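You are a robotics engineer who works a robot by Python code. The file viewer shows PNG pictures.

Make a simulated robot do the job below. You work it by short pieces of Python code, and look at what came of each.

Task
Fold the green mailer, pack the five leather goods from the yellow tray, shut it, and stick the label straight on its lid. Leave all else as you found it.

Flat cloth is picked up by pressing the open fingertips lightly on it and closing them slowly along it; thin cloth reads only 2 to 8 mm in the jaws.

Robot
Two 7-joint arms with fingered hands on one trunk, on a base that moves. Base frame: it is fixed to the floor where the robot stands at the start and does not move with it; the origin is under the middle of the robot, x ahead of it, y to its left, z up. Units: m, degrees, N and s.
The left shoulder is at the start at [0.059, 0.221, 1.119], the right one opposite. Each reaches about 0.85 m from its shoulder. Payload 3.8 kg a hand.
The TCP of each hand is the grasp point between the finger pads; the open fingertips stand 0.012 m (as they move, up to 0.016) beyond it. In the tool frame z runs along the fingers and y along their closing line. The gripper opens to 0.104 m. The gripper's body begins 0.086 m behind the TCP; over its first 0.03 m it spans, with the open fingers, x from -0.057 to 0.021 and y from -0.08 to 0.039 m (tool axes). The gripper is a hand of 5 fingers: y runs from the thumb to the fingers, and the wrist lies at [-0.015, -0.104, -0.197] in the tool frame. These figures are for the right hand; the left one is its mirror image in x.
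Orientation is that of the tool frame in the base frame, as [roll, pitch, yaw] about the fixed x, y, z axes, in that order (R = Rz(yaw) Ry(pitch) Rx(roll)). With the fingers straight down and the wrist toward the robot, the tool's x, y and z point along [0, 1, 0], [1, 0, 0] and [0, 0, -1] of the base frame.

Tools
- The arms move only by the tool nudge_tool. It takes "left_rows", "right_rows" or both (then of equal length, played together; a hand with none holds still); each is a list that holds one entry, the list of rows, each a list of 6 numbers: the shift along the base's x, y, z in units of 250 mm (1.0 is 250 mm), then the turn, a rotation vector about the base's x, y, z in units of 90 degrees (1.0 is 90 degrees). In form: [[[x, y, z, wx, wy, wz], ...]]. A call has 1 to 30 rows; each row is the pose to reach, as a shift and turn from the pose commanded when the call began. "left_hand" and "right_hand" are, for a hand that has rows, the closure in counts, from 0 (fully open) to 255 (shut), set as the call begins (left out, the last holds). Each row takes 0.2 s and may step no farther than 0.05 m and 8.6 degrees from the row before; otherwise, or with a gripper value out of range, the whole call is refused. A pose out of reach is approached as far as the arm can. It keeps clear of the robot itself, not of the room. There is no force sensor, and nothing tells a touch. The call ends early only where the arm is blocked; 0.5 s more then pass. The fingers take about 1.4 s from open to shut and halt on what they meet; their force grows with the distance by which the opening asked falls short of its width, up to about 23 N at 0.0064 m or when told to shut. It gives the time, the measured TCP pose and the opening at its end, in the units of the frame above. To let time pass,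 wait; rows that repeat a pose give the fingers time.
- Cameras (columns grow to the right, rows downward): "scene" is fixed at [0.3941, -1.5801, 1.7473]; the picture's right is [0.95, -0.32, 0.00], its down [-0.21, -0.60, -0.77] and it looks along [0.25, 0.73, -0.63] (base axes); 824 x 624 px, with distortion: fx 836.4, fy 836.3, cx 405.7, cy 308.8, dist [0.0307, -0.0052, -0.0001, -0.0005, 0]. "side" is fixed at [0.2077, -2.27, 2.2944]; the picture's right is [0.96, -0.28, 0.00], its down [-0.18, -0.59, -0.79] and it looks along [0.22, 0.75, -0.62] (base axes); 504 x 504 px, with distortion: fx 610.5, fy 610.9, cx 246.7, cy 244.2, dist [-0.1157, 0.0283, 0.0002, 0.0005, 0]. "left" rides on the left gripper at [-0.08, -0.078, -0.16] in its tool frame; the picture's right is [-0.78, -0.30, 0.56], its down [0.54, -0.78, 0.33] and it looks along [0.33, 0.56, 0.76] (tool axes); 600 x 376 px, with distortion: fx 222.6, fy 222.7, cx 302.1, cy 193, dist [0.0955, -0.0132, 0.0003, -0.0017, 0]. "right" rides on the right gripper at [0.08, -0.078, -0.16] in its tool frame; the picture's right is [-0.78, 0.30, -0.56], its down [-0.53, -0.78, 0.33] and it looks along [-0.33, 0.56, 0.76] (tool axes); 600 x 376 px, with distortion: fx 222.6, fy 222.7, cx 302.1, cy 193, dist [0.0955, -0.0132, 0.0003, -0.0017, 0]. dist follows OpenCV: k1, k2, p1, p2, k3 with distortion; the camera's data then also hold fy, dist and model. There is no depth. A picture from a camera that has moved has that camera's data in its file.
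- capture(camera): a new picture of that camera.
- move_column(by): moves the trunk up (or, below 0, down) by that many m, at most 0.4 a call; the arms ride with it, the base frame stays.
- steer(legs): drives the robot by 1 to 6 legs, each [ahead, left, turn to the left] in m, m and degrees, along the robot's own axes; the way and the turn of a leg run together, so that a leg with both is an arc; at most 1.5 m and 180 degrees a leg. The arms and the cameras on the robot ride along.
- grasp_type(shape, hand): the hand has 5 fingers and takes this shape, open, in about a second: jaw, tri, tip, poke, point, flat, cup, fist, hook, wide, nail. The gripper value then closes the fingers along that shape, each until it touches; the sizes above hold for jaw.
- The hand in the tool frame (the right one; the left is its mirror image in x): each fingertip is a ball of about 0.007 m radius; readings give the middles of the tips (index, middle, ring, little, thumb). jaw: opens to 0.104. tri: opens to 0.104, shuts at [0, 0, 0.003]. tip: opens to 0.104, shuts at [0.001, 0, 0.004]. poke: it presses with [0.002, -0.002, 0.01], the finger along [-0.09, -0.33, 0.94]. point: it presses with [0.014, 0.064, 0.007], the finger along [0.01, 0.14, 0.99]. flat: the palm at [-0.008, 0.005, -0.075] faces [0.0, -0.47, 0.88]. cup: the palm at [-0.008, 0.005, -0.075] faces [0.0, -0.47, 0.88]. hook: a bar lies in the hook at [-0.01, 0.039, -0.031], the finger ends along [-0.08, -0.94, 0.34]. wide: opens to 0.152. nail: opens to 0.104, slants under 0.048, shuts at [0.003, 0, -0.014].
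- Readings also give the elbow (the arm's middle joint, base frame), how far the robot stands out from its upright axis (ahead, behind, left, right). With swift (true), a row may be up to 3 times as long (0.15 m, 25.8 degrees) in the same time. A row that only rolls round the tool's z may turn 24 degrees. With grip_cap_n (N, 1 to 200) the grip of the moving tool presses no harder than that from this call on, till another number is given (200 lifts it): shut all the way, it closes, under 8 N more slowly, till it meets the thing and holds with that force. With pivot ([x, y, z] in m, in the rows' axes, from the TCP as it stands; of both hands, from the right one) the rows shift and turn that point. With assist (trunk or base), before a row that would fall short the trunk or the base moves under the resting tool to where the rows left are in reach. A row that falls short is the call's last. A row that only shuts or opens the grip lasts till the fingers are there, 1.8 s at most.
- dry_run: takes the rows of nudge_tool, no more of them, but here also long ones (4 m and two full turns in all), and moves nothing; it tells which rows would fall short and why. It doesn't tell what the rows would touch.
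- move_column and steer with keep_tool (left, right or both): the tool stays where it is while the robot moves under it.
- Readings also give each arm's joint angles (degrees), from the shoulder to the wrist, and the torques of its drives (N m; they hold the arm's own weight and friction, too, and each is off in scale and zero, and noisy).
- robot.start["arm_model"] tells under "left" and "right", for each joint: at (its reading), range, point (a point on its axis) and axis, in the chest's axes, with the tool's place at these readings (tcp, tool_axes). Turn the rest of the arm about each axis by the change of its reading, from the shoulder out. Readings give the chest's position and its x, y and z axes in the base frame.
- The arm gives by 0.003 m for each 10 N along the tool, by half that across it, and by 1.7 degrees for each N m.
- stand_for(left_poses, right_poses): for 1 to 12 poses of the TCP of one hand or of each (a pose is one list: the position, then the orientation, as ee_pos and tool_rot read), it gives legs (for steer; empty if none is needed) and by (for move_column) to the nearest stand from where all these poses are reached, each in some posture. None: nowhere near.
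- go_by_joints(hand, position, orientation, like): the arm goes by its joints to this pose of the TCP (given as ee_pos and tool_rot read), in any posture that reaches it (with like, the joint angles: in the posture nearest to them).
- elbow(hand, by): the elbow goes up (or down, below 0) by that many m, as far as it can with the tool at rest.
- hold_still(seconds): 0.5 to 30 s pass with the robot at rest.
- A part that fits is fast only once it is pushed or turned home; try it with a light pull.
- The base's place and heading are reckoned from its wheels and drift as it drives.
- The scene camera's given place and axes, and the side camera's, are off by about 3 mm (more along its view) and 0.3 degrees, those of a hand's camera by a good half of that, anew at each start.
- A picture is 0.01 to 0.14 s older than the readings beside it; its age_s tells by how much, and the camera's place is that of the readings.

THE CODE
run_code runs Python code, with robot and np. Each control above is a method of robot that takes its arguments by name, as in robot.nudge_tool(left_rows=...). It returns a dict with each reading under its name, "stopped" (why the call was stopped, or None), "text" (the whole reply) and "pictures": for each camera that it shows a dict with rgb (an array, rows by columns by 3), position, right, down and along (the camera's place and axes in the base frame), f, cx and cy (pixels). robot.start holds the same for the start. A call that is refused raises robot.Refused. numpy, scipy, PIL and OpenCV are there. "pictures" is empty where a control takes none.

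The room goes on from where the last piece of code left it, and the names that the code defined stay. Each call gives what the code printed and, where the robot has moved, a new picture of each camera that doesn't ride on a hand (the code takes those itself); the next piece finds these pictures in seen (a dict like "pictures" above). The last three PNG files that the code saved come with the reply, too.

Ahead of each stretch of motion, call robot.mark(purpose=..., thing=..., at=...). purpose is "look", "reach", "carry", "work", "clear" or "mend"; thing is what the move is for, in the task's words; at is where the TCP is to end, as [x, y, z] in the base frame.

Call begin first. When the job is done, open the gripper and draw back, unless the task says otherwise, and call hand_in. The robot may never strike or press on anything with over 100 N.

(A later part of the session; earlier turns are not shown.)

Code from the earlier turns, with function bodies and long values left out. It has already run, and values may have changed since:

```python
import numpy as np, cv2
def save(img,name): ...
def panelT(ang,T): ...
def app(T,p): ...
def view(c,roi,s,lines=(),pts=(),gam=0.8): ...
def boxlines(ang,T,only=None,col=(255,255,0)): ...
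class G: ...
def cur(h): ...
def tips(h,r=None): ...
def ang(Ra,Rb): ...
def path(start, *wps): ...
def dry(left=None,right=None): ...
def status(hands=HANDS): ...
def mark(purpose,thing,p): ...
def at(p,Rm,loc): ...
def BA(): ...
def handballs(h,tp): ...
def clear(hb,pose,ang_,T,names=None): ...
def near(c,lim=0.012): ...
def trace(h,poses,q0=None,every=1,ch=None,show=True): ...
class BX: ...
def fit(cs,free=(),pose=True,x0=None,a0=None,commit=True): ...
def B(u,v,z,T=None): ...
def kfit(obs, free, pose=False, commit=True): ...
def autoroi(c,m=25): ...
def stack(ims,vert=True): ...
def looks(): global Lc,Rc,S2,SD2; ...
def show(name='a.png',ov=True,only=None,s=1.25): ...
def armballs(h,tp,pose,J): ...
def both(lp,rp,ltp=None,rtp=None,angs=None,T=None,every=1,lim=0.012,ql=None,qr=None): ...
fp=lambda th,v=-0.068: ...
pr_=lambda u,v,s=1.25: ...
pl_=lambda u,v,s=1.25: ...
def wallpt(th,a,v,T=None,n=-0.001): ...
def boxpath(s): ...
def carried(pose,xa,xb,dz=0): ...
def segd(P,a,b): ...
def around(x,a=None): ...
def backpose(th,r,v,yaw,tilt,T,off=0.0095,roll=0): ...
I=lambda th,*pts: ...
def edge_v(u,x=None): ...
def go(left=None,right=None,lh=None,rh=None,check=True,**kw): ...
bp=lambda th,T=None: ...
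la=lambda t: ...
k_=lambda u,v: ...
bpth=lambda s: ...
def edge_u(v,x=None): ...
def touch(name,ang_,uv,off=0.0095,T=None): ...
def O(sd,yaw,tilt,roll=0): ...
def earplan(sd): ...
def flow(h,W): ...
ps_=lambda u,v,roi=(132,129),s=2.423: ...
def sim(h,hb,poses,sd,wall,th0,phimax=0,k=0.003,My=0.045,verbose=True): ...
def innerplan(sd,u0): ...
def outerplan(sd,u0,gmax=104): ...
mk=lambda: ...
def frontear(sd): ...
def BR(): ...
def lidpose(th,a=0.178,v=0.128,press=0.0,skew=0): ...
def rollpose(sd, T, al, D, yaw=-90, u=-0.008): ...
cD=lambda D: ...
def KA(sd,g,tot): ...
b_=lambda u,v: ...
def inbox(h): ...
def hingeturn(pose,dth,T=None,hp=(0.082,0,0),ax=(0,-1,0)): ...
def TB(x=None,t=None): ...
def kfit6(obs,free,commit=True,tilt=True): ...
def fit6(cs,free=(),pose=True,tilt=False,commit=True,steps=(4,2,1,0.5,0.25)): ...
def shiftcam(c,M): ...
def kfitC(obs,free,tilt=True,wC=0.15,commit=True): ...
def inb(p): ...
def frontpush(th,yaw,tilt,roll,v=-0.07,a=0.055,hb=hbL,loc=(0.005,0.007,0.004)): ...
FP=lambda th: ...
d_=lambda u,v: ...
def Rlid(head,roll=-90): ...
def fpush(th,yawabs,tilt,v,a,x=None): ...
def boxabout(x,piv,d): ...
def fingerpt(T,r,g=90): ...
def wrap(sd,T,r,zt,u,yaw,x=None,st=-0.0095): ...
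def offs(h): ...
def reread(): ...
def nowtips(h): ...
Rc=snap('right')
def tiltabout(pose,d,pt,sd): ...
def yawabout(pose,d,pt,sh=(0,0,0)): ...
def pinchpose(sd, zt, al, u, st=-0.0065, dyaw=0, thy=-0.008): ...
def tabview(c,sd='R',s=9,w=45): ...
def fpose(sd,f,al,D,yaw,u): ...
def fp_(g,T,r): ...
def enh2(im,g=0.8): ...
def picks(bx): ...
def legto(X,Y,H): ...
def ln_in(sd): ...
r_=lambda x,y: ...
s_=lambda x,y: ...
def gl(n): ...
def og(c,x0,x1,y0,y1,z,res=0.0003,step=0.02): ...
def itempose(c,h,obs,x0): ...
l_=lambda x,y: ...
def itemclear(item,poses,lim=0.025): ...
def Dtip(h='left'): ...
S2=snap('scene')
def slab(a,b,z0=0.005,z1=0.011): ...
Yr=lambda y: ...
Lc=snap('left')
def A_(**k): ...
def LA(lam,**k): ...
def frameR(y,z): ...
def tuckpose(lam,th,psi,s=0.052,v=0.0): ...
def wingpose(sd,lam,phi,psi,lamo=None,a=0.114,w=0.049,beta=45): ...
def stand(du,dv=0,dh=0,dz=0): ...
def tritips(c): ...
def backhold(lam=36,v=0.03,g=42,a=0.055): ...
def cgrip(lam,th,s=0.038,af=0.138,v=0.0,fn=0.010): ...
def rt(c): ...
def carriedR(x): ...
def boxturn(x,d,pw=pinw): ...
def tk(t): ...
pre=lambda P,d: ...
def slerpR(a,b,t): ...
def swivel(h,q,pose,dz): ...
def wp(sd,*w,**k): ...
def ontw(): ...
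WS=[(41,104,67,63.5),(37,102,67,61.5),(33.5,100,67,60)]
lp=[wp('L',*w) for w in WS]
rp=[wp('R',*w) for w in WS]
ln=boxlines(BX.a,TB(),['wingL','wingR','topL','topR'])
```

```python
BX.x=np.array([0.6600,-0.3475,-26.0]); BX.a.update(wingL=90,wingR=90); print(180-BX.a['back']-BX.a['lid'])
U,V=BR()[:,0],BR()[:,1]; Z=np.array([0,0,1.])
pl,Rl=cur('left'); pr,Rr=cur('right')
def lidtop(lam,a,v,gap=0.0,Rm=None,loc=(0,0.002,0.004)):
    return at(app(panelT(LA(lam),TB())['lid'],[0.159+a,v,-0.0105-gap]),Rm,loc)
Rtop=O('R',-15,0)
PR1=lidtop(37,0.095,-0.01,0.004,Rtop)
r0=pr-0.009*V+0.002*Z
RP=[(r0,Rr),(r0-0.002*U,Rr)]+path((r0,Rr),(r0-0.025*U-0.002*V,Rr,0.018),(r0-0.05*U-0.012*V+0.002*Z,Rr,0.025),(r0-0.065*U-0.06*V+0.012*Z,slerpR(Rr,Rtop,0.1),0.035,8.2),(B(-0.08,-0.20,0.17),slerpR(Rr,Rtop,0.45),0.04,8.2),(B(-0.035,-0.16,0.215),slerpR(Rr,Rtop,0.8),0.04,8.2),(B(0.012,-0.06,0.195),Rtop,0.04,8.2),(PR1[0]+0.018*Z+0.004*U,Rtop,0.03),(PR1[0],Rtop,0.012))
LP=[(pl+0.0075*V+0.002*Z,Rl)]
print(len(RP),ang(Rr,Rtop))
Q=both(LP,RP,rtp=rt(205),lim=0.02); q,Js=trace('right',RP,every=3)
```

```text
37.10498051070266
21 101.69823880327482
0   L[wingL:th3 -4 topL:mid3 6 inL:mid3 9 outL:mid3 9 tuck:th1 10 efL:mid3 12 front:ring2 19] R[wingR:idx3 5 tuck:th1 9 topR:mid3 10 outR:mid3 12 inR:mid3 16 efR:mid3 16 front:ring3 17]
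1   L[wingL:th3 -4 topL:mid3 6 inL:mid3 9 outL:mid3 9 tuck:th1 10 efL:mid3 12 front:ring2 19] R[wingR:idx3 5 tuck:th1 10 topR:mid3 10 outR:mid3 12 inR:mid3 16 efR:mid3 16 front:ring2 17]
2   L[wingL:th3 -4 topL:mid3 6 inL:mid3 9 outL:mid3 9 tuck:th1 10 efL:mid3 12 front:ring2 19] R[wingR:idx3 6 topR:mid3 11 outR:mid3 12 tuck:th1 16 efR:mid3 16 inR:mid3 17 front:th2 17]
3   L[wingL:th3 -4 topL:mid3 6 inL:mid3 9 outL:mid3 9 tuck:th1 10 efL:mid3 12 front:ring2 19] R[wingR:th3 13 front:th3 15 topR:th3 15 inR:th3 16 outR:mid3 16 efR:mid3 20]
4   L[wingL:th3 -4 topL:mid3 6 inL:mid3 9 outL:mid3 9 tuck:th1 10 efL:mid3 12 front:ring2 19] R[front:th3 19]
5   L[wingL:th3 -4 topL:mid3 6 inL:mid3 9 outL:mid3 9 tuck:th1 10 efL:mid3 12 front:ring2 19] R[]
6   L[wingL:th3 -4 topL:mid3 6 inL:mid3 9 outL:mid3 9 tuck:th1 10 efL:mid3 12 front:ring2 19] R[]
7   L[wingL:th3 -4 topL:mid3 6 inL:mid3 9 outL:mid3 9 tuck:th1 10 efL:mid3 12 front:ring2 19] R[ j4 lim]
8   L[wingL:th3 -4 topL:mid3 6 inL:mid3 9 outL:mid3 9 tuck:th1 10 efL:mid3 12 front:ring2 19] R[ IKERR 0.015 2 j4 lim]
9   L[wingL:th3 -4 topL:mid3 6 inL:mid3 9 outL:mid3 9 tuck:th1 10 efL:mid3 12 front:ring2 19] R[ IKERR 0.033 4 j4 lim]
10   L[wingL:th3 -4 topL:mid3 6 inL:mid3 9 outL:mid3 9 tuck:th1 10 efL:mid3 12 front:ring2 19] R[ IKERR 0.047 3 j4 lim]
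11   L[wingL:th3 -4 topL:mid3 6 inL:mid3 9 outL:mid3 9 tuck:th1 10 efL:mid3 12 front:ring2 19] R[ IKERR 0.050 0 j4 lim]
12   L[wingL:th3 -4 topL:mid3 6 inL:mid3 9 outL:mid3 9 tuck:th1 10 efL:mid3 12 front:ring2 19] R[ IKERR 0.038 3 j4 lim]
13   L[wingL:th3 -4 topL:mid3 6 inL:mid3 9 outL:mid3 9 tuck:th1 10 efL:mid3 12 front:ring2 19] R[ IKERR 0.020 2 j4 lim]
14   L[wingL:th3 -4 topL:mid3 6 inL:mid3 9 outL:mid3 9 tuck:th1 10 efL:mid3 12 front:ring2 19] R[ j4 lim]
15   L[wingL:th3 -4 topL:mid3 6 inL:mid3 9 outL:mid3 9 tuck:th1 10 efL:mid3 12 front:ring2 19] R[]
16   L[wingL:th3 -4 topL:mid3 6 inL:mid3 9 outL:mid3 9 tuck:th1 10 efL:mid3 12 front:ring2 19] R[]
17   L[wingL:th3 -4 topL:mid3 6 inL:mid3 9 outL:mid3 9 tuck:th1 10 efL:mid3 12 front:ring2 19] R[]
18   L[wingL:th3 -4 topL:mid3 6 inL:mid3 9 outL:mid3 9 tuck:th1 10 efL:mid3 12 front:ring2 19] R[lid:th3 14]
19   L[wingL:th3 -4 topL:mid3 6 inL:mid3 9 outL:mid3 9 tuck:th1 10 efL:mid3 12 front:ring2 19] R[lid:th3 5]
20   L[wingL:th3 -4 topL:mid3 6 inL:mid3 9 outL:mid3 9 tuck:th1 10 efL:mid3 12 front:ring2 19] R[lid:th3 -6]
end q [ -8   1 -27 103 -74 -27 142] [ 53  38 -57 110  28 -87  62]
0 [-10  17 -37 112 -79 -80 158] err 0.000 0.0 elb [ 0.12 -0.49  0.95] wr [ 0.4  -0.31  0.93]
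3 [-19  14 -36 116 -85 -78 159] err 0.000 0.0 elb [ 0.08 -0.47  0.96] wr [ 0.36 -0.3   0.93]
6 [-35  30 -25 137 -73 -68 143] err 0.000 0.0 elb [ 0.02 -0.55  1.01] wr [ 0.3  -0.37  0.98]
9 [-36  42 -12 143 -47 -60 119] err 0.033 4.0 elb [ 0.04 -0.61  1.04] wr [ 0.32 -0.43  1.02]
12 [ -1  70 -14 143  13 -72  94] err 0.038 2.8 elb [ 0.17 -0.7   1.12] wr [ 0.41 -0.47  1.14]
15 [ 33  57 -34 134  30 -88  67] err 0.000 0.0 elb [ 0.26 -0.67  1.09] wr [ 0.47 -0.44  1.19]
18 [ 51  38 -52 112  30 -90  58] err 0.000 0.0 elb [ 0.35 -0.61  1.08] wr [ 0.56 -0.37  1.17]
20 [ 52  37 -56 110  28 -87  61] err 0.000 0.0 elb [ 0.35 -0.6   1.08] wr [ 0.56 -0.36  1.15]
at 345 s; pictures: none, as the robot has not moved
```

```python
def lidtop(lam,a,v,gap=0.0,Rm=None,loc=(0,-0.007,0.003)):
    return at(app(panelT(LA(lam),TB())['lid'],[0.159+a,v,-0.011-gap]),Rm,loc)
Rtop=O('R',-15,-3); PR1=lidtop(37,0.085,-0.005,0.005,Rtop)
RP=[(r0,Rr),(r0-0.002*U,Rr)]+path((r0,Rr),(r0-0.025*U-0.002*V,Rr,0.018),(r0-0.048*U-0.012*V+0.002*Z,Rr,0.025),(r0-0.05*U-0.055*V+0.004*Z,slerpR(Rr,Rtop,0.03),0.035,8.2),(B(-0.035,-0.205,0.115),slerpR(Rr,Rtop,0.14),0.045,8.2),(B(0.04,-0.205,0.145),slerpR(Rr,Rtop,0.5),0.04,8.2),(B(0.055,-0.14,0.172),slerpR(Rr,Rtop,0.85),0.04,8.2),(B(0.042,-0.05,0.168),Rtop,0.04,8.2),(PR1[0]+0.012*Z+0.006*U,Rtop,0.03),(PR1[0],Rtop,0.012))
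print(len(RP))
import io,contextlib,re
def bothR(*a,side='R',**k):
    s=io.StringIO()
    with contextlib.redirect_stdout(s): Q=both(*a,**k)
    print(re.sub(r' %s\[[^\]]*\]'%('L' if side=='R' else 'R'),'',s.getvalue())); return Q
Q=bothR(LP,RP,rtp=rt(205),lim=0.025); r=dry(left=LP,right=RP)
```

```text
21
0   R[wingR:idx3 5 tuck:th1 9 topR:mid3 10 outR:mid3 12 inR:mid3 16 efR:mid3 16 front:ring3 17]
1   R[wingR:idx3 5 tuck:th1 10 topR:mid3 10 outR:mid3 12 inR:mid3 16 efR:mid3 16 front:ring2 17]
2   R[wingR:idx3 6 topR:mid3 11 outR:mid3 12 tuck:th1 16 efR:mid3 16 inR:mid3 17 front:th2 17]
3   R[wingR:th3 12 topR:th3 15 front:th3 15 inR:th3 16 outR:mid3 16 efR:mid3 20 tuck:th1 25]
4   R[topR:th3 15 outR:th3 16 front:th3 17 efR:th3 18 inR:th3 20 wingR:th3 25]
5   R[]
6   R[]
7   R[]
8   R[]
9   R[]
10   R[]
11   R[]
12   R[]
13   R[]
14   R[]
15   R[]
16   R[]
17   R[]
18   R[lid:th3 19]
19   R[lid:th3 12]
20   R[lid:th3 0]
end q [ -8   1 -27 103 -74 -27 142] [ 51  32 -52 103  28 -88  55]

dry: every row is in reach
left fingertips at the last pose, as now bent (base frame): [[0.693, -0.228, 0.913], [0.686, -0.224, 0.896], [0.631, -0.178, 0.899], [0.626, -0.173, 0.889], [0.679, -0.234, 0.904]]
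right fingertips at the last pose, as now bent (base frame): [[0.702, -0.363, 0.941], [0.696, -0.376, 0.941], [0.687, -0.391, 1.01], [0.683, -0.403, 1.015], [0.685, -0.367, 0.943]]
at 345 s; pictures: scene, side
```

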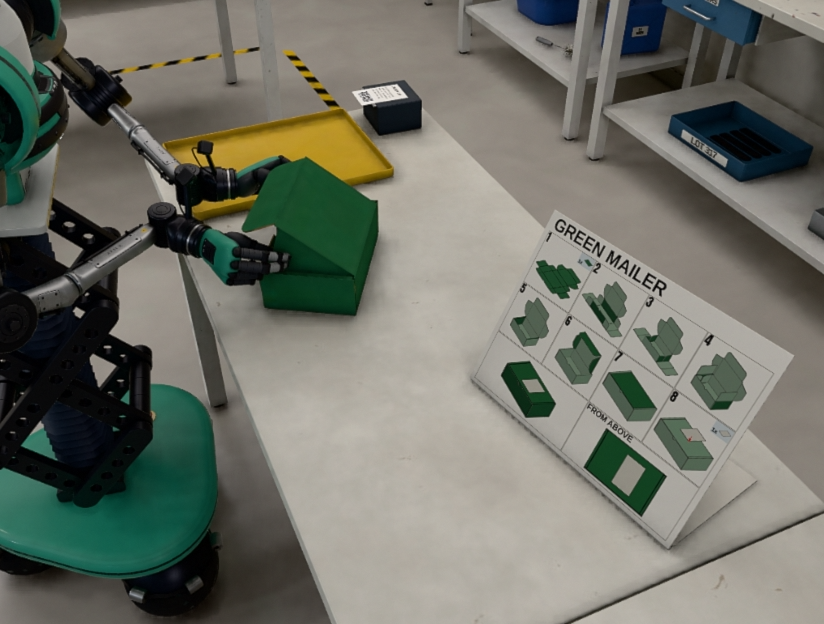

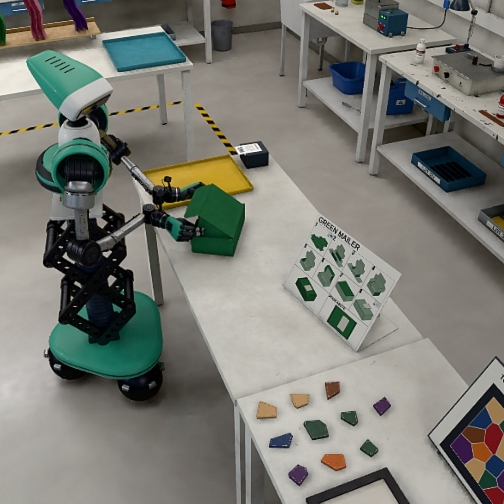

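```python
mark('reach','green mailer lid',PR1[0])
go(left=LP,right=[RP[0]],rh=205,quiet=True); print(Dtip('right'))
go(right=RP[1:8]); status(['left']); print(Dtip())
looks(); fit6([S2,Rc,Lc],['lid','tuck'],tilt=False,steps=(2,1,0.5,0.25)); show(only=['front','back','lid','tuck','outL','outR'])
```

```text
[0.0205 0.0165 0.0055]
  right t 347.7 p [ 0.5516 -0.5235  0.9244] off mm [-1.5 -0.   1. ] deg 0.2 gap 0.0226 q [-21  49 -24 132 -50 -72 146]
  left t 347.7 p [ 0.6749 -0.2267  0.9049] off mm [-1.7 -1.1  1.6] deg 0.3 gap 0.0 q [ 24  31 -68 104 -55 -63 165]
[0.0149 0.0129 0.0034]
box [  0.6575  -0.3515 -27.0903] tilt [0. 0. 0.] {'front': 86.9, 'back': 87.6, 'lid': 56.7, 'ebL': 89.0, 'efL': 89.0, 'topL': 90.0, 'outL': 90.0, 'ebR': 90.0, 'efR': 90.0, 'topR': 90.0, 'outR': 90.0, 'inR': 90.0, 'inL': 90.0, 'wingL': 90.0, 'wingR': 90.0, 'tuck': 57.2}
scene roi (214, 133, 402, 342) scale 3.200
at 348 s; pictures: scene, side, a.png
```

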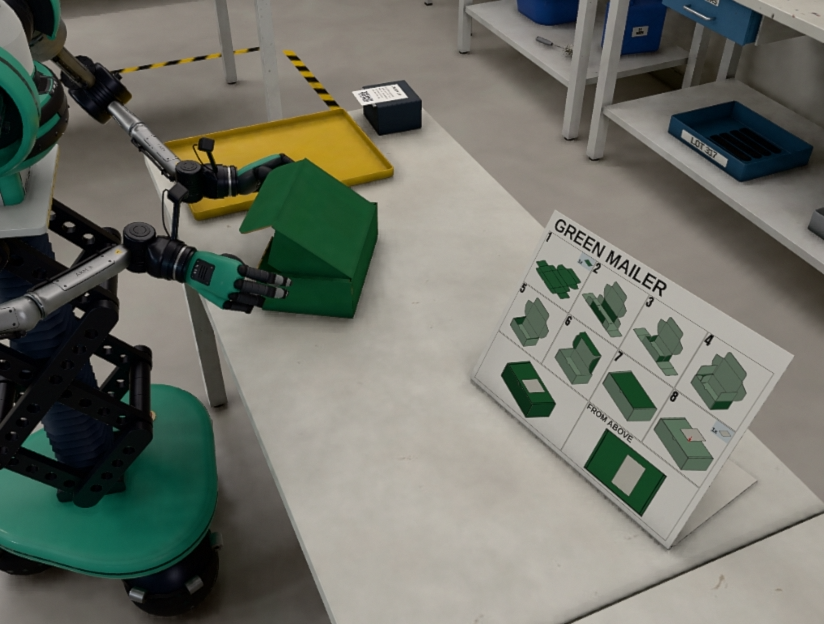

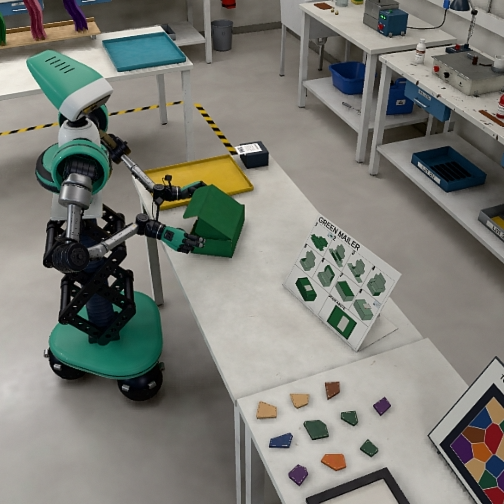

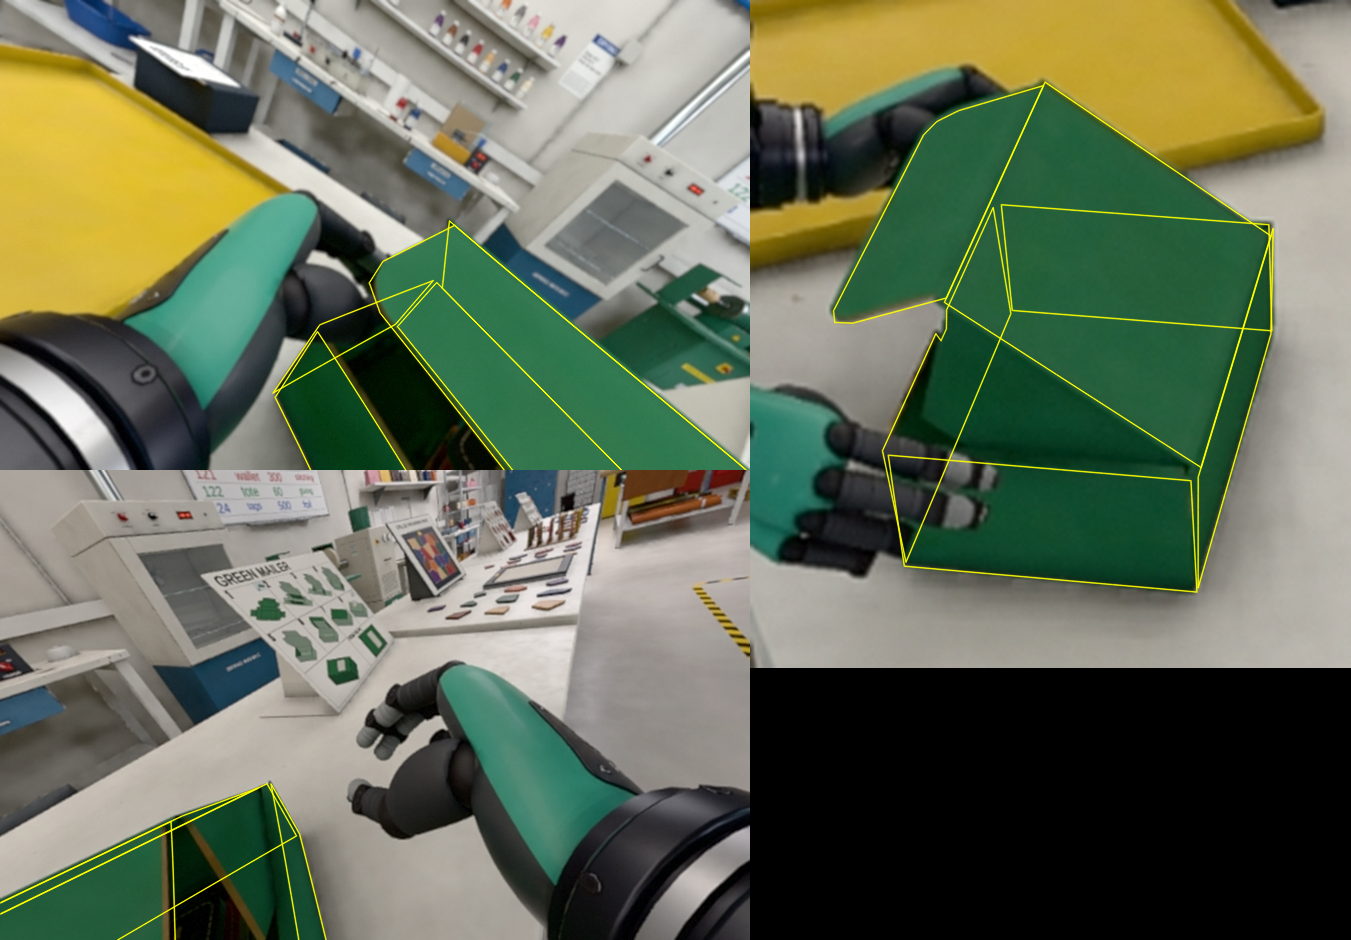

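```python
Rtop=O('R',-15,-3); PR1=lidtop(35.7,0.085,-0.005,0.003,Rtop); pr1,Rr1=cur('right')
RP=path((pr1,Rr1),(B(0.04,-0.20,0.147),slerpR(Rr1,Rtop,0.42),0.04,8.2),(B(0.055,-0.135,0.172),slerpR(Rr1,Rtop,0.83),0.04,8.2),(B(0.042,-0.05,0.168),Rtop,0.04,8.2),(PR1[0]+0.012*Z+0.006*U,Rtop,0.03),(PR1[0],Rtop,0.012))
Q=bothR(None,RP,rtp=rt(255),lim=0.02,every=3)
go(right=RP,rh=255)
U,V=BR()[:,0],BR()[:,1]; pl,Rl=cur('left')
PC,Dc=cgrip(33,58,s=0.045,af=0.135,v=0.0); print('C',Dc,inb(PC[0]),np.degrees(np.arcsin(PC[1][2,1])))
PC2,Dc2=cgrip(33,108,s=0.045,af=0.135,v=0.0); print('C',Dc2,inb(PC2[0]),np.degrees(np.arcsin(PC2[1][2,1])))
looks(); show(only=['front','back','lid','tuck','outL','outR'])
```

```text
0   R[]
3   R[]
6   R[]
9   R[]
12   R[lid:th3 15]
13   R[lid:th3 4]
end q [ -6   4 -29 103 -73 -30 144] [ 52  35 -55 104  30 -87  58]

  right t 350.9 p [ 0.6815 -0.3697  0.9442] off mm [-2.4 -1.1  1.7] deg 0.2 gap 0.0001 q [ 48  32 -50 105  26 -90  55]
C 0.07194724349007553 [-0.0587  0.      0.1604] 3.0428543816060496
C 0.06018909743505741 [-0.049 -0.     0.144] 36.01426071775179
scene roi (214, 133, 402, 342) scale 3.200
at 351 s; pictures: scene, side, a.png
```

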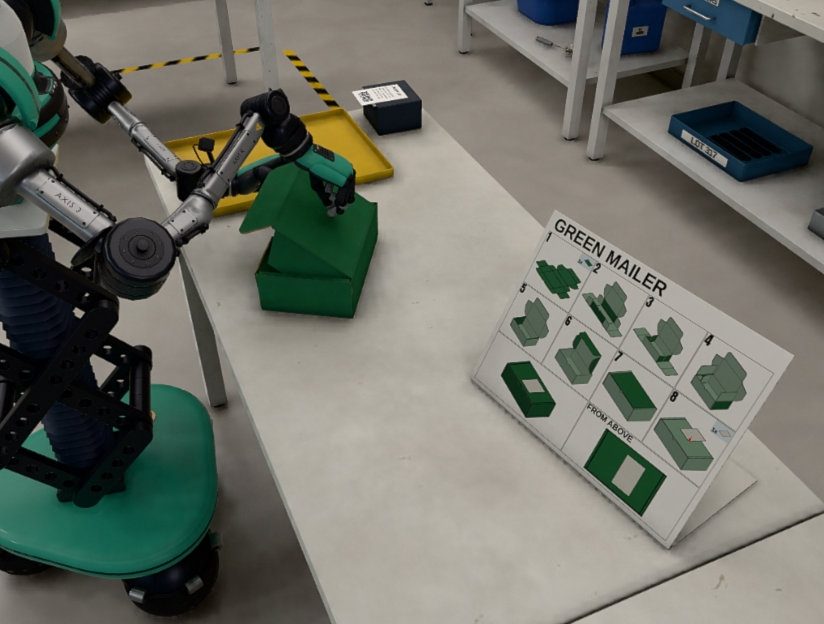

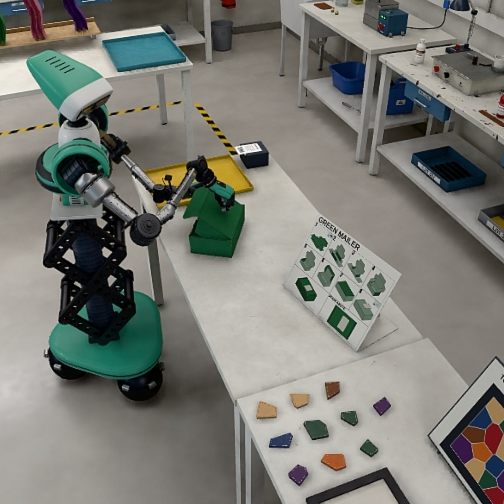

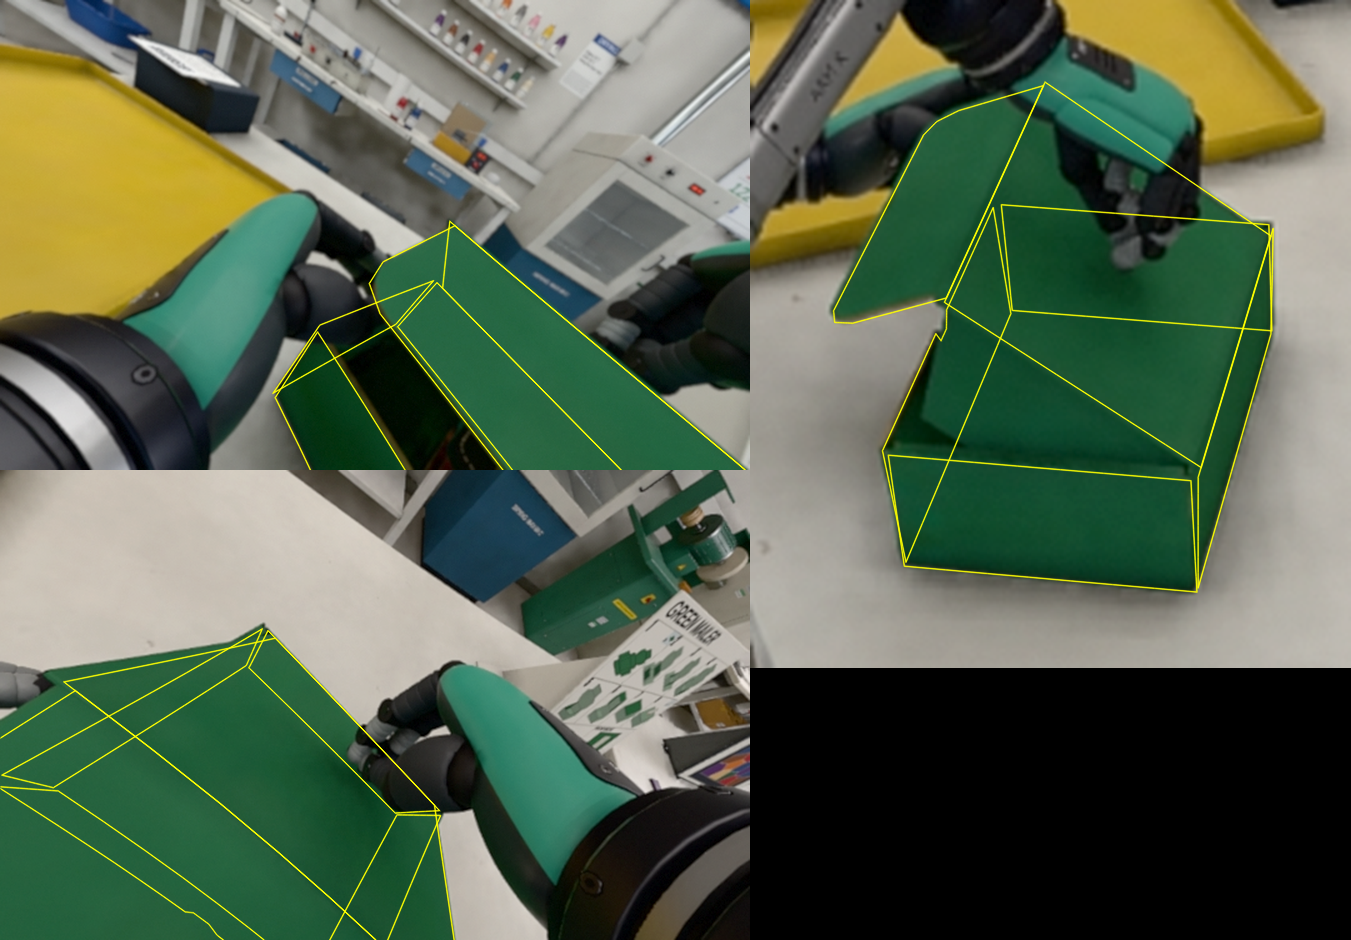

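```python
RC=O('L',0,36)
LPa=[(pl+0.001*V,Rl)]+path((pl,Rl),(pl-0.025*U+0.002*V,Rl,0.018),(pl-0.048*U+0.012*V+0.002*Z,Rl,0.025),(pl-0.048*U+0.052*V+0.004*Z,slerpR(Rl,RC,0.04),0.035,8.2),(B(-0.055,0.185,0.135),slerpR(Rl,RC,0.3),0.04,8.2))
print(ang(Rl,RC)); Q=bothR(LPa,None,ltp=tritips(205),lim=0.02,side='L')
mark('reach','green mailer tuck flap',PC2[0])
go(left=LPa[:1],lh=205,quiet=True); print(Dtip())
go(left=LPa[1:]); status(['right'])
looks(); fit6([S2,Rc,Lc],['lid','tuck'],tilt=False,steps=(2,1,0.5,0.25)); show(only=['front','back','lid','tuck','outL','outR']); print('lam',180-BX.a['back']-BX.a['lid'])
```

```text
77.97563695394301
0   L[wingL:th3 1 tuck:th1 11 topL:mid3 14 outL:mid3 15 inL:th3 15 efL:mid3 19]
1   L[wingL:th3 1 topL:th3 14 outL:mid3 15 inL:th3 15 front:th2 17 tuck:th1 17 efL:mid3 19]
2   L[wingL:th3 8 topL:th3 13 inL:th3 14 front:th3 15 outL:mid3 18 efL:th3 19]
3   L[front:th3 15 topL:th3 15 outL:th3 16 efL:th3 17 inL:th3 18]
4   L[]
5   L[]
6   L[]
7   L[]
end q [  5  34 -36 114 -46 -36 124] [ 55  36 -59 104  32 -86  61]

[0.0195 0.0167 0.0064]
  left t 353.5 p [ 0.6911 -0.1623  0.9382] off mm [-1.7 -0.5  1.2] deg 0.3 gap 0.0212 q [ 32  50 -68 115 -45 -52 147]
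  right t 353.5 p [ 0.6824 -0.3707  0.9433] off mm [-1.6 -2.1  0.8] deg 0.1 gap 0.0001 q [ 48  32 -49 105  26 -89  55]
box [  0.6569  -0.3483 -27.2646] tilt [0. 0. 0.] {'front': 86.9, 'back': 87.6, 'lid': 48.8, 'ebL': 89.0, 'efL': 89.0, 'topL': 90.0, 'outL': 90.0, 'ebR': 90.0, 'efR': 90.0, 'topR': 90.0, 'outR': 90.0, 'inR': 90.0, 'inL': 90.0, 'wingL': 90.0, 'wingR': 90.0, 'tuck': 57.4}
scene roi (218, 124, 401, 341) scale 3.200
lam 43.5748816378083
at 353 s; pictures: scene, side, a.png
```

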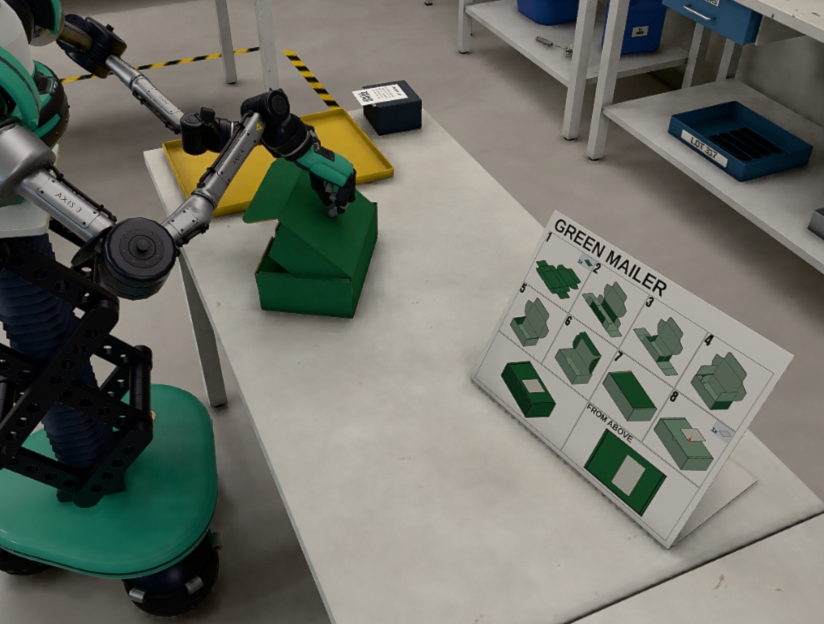

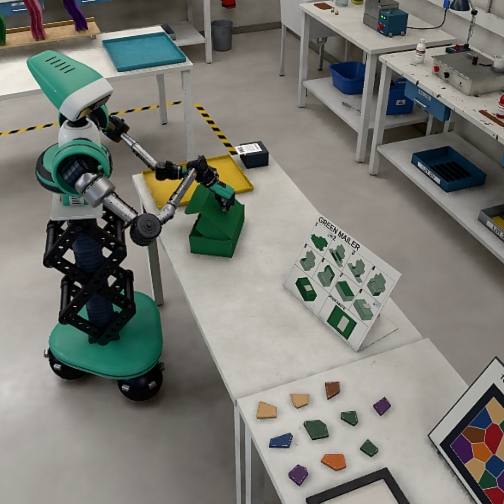

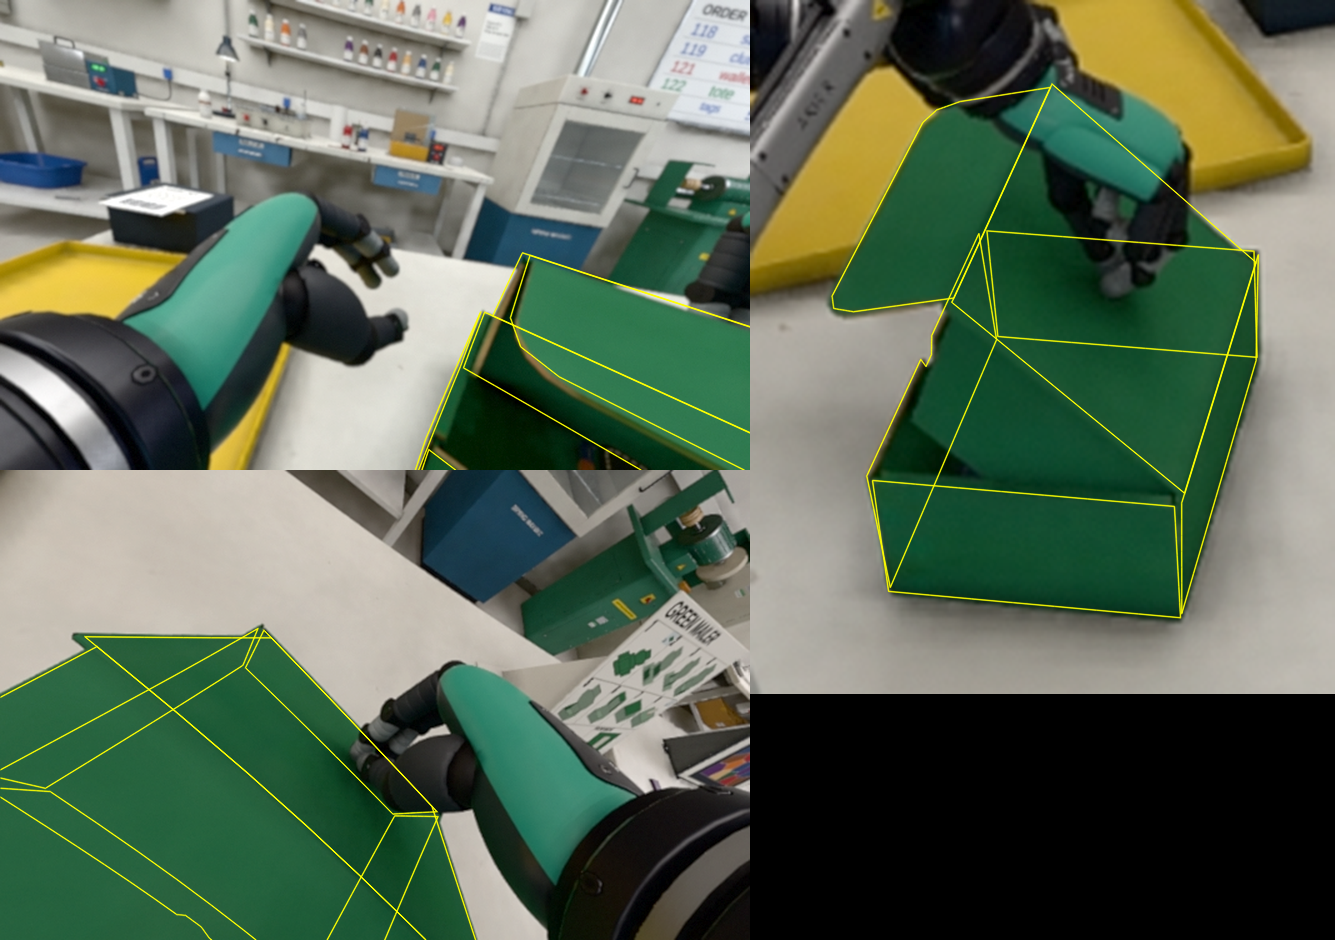

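```python
print(np.round(app(np.linalg.inv(panelT(BX.a,TB())['lid']),tips('right'))-[0.159,0,0],4)); print(G.log[-4]['right_joint torques'],G.r['right_joint torques'])
ln=boxlines(BX.a,TB(),['wingL','wingR','topL','topR','lid'])
save(stack([view(Lc,(320,180,500,376),4,gam=0.5),view(Rc,(240,170,400,310),5,[],tips('right'),gam=0.5)],False),'a.png')
```

```text
[[ 0.0755  0.0024 -0.0102]
 [ 0.0805 -0.0177 -0.0104]
 [ 0.1227 -0.0332 -0.0625]
 [ 0.1253 -0.0446 -0.0672]
 [ 0.0812 -0.0063 -0.0098]]
[0.81, 6.14, 4.51, 6.54, -1.21, 0.07, -0.08] [9.69, 0.63, 5.94, 4.18, -0.43, 0.28, -0.03]
at 353 s; pictures: a.png
```

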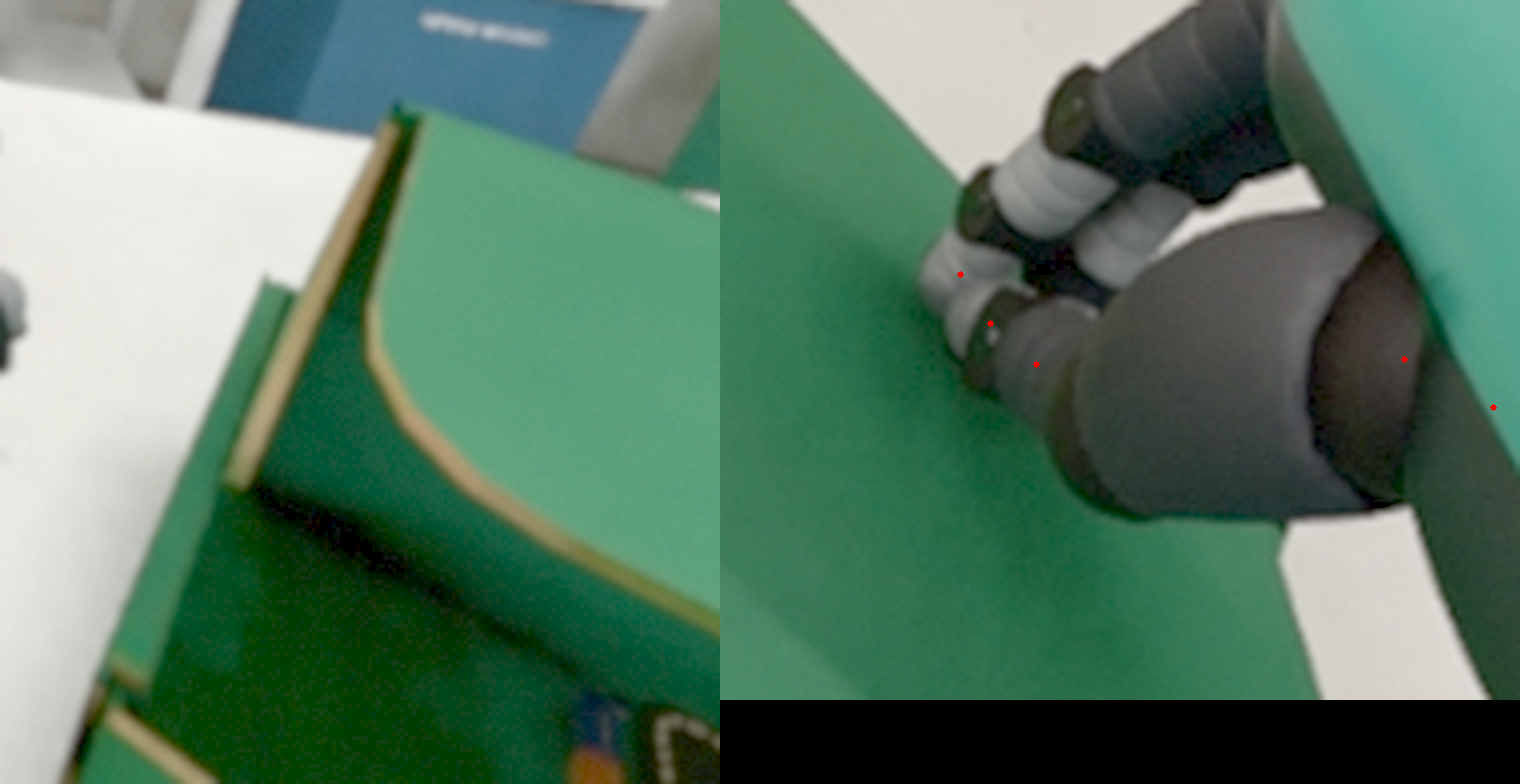

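```python
U,V=BR()[:,0],BR()[:,1]
Rb0=O('R',-15,-3); Rback=O('R',-10,-15)
def lidp(lam,a,Rm,gap=0): return at(app(panelT(LA(lam),TB())['lid'],[0.159+a,-0.005,-0.0095-gap]),Rm,(0,0,0.0035))
hb=handballs('right',G.r['right_fingertips'])
for u in (0.098,0.102,0.106): print(u,near(clear(hb,(B(u,0,0.058),Rback),LA(40),TB(),['back','lid']),0.03))
off=np.array([0.002,0.001,-0.002])
RP=[(lidp(l,a,Rb0)[0]+off,Rb0) for l,a in ((38,0.079),(32,0.077),(26,0.075),(21,0.073),(17.5,0.072))]
mark('work','green mailer lid',RP[-1][0])
go(right=RP)
looks(); BX.a=LA(21); fit6([S2,Rc,Lc],['lid','tuck'],tilt=False,steps=(2,1,0.5,0.25)); print('lam',180-BX.a['back']-BX.a['lid']); show(only=['front','back','lid','tuck','outL','outR'])
```

```text
0.098 back:th2 -4 lid:th2 -2
0.102 back:th2 0 lid:th2 1
0.106 back:th2 4 lid:th2 5
  right t 355.0 p [ 0.6733 -0.3621  0.9145] off mm [-0.7 -1.5  3.4] deg 0.3 gap 0.0001 q [ 44  32 -51 105  23 -87  57]
box [  0.6499  -0.3482 -25.8366] tilt [0. 0. 0.] {'front': 86.9, 'back': 87.6, 'lid': 70.4, 'ebL': 89.0, 'efL': 89.0, 'topL': 90.0, 'outL': 90.0, 'ebR': 90.0, 'efR': 90.0, 'topR': 90.0, 'outR': 90.0, 'inR': 90.0, 'inL': 90.0, 'wingL': 90.0, 'wingR': 90.0, 'tuck': 60.4}
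lam 21.953651665909305
scene roi (210, 148, 396, 341) scale 3.200
at 355 s; pictures: scene, side, a.png
```

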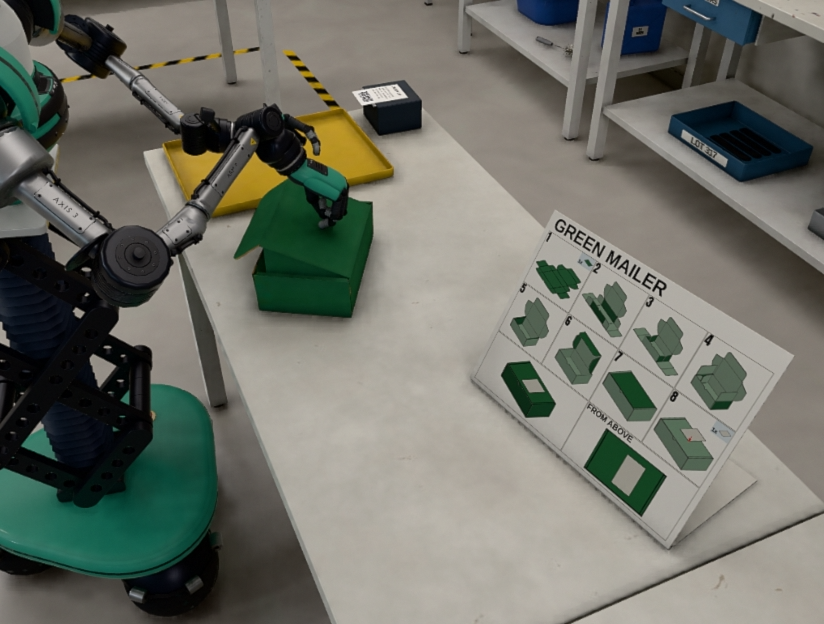

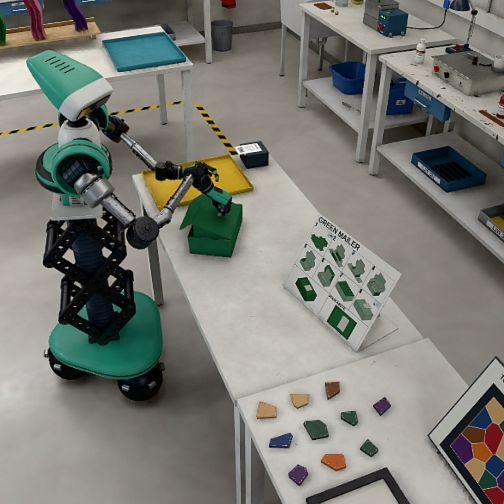

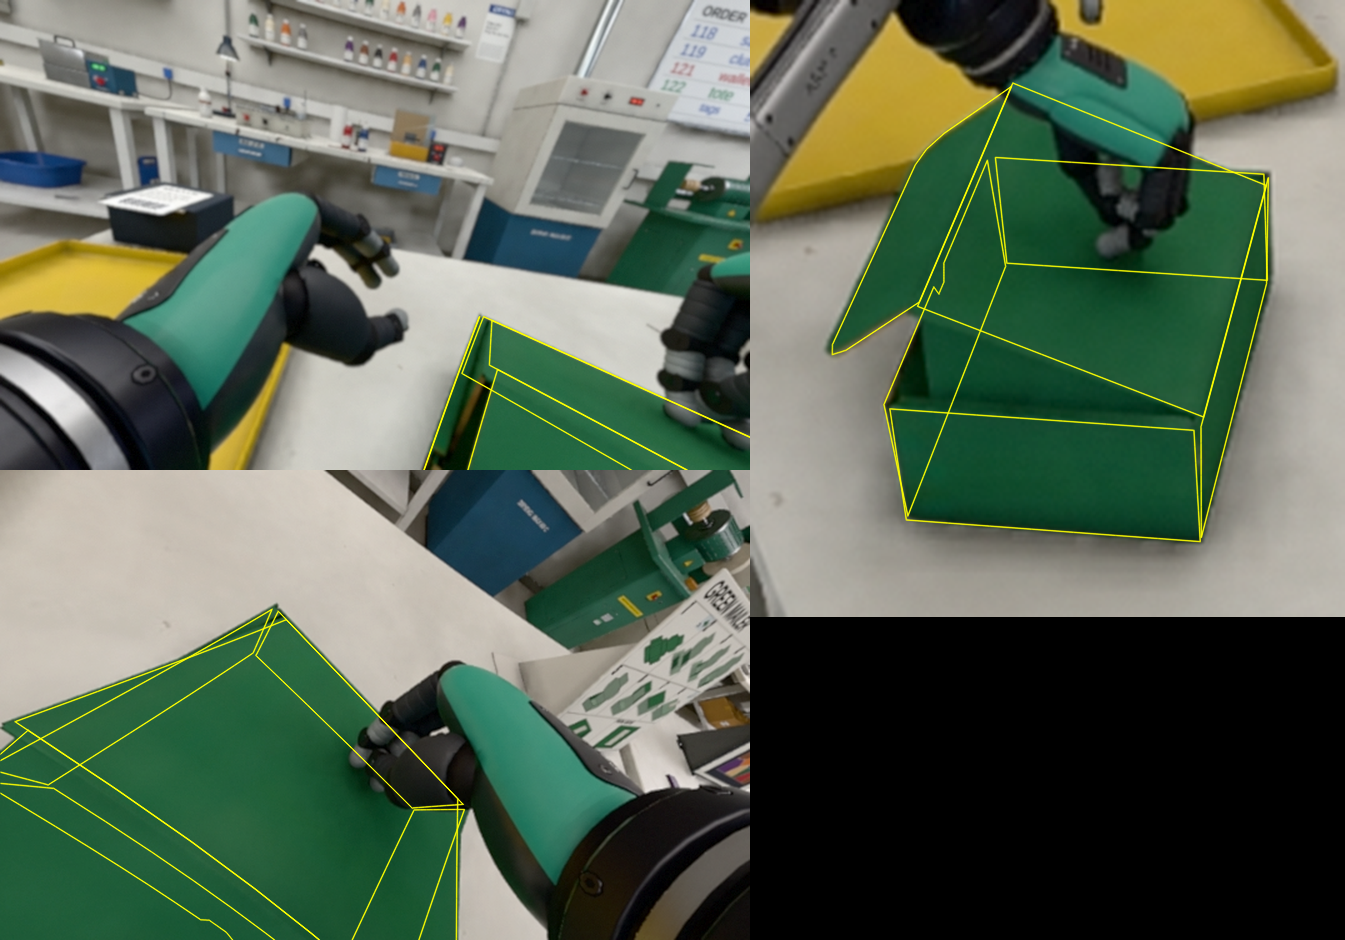

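```python
U,V=BR()[:,0],BR()[:,1]; Rback=O('R',-10,-15); pr,Rr=cur('right')
PB=B(0.1035,0.0,0.057)
RP=path((pr,Rr),(B(0.028,-0.005,0.138),Rr,0.016),(B(0.085,-0.002,0.122),slerpR(Rr,Rback,0.7),0.035),(B(0.113,0,0.095),Rback,0.03),(B(0.112,0,0.06),Rback,0.02),(PB,Rback,0.009))
Q=bothR(None,RP,angs=LA(38),lim=0.015,every=2)
mark('reach','green mailer back wall',PB)
go(right=RP)
looks(); BX.a=LA(36); fit6([S2,Rc,Lc],['lid','tuck'],tilt=False); print('lam',180-BX.a['back']-BX.a['lid']); show(only=['front','back','lid','tuck','outL','outR'])
print(np.round(inb(tips('right')),4))
```

```text
0   R[lid:mid3 -7]
2   R[lid:idx3 14]
4   R[]
6   R[back:mid3 13]
7   R[back:mid3 5 lid:th2 7]
end q [  9  38 -41 114 -46 -39 129] [ 58  24 -58  70  38 -77  48]

  right t 357.1 p [ 0.7412 -0.394   0.859 ] off mm [-1.9 -0.7 -0. ] deg 0.1 gap 0.0001 q [ 52  21 -48  71  31 -80  44]
box [  0.6507  -0.3476 -25.4699] tilt [0. 0. 0.] {'front': 86.9, 'back': 87.6, 'lid': 47.6, 'ebL': 89.0, 'efL': 89.0, 'topL': 90.0, 'outL': 90.0, 'ebR': 90.0, 'efR': 90.0, 'topR': 90.0, 'outR': 90.0, 'inR': 90.0, 'inL': 90.0, 'wingL': 90.0, 'wingR': 90.0, 'tuck': 64.9}
lam 44.7908610046962
scene roi (218, 124, 396, 341) scale 3.200
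[[ 0.0968  0.006   0.0547]
 [ 0.0973 -0.0141  0.0611]
 [ 0.1185 -0.0254  0.1205]
 [ 0.1194 -0.0376  0.1269]
 [ 0.1127 -0.0002  0.0574]]
at 357 s; pictures: scene, side, a.png
```

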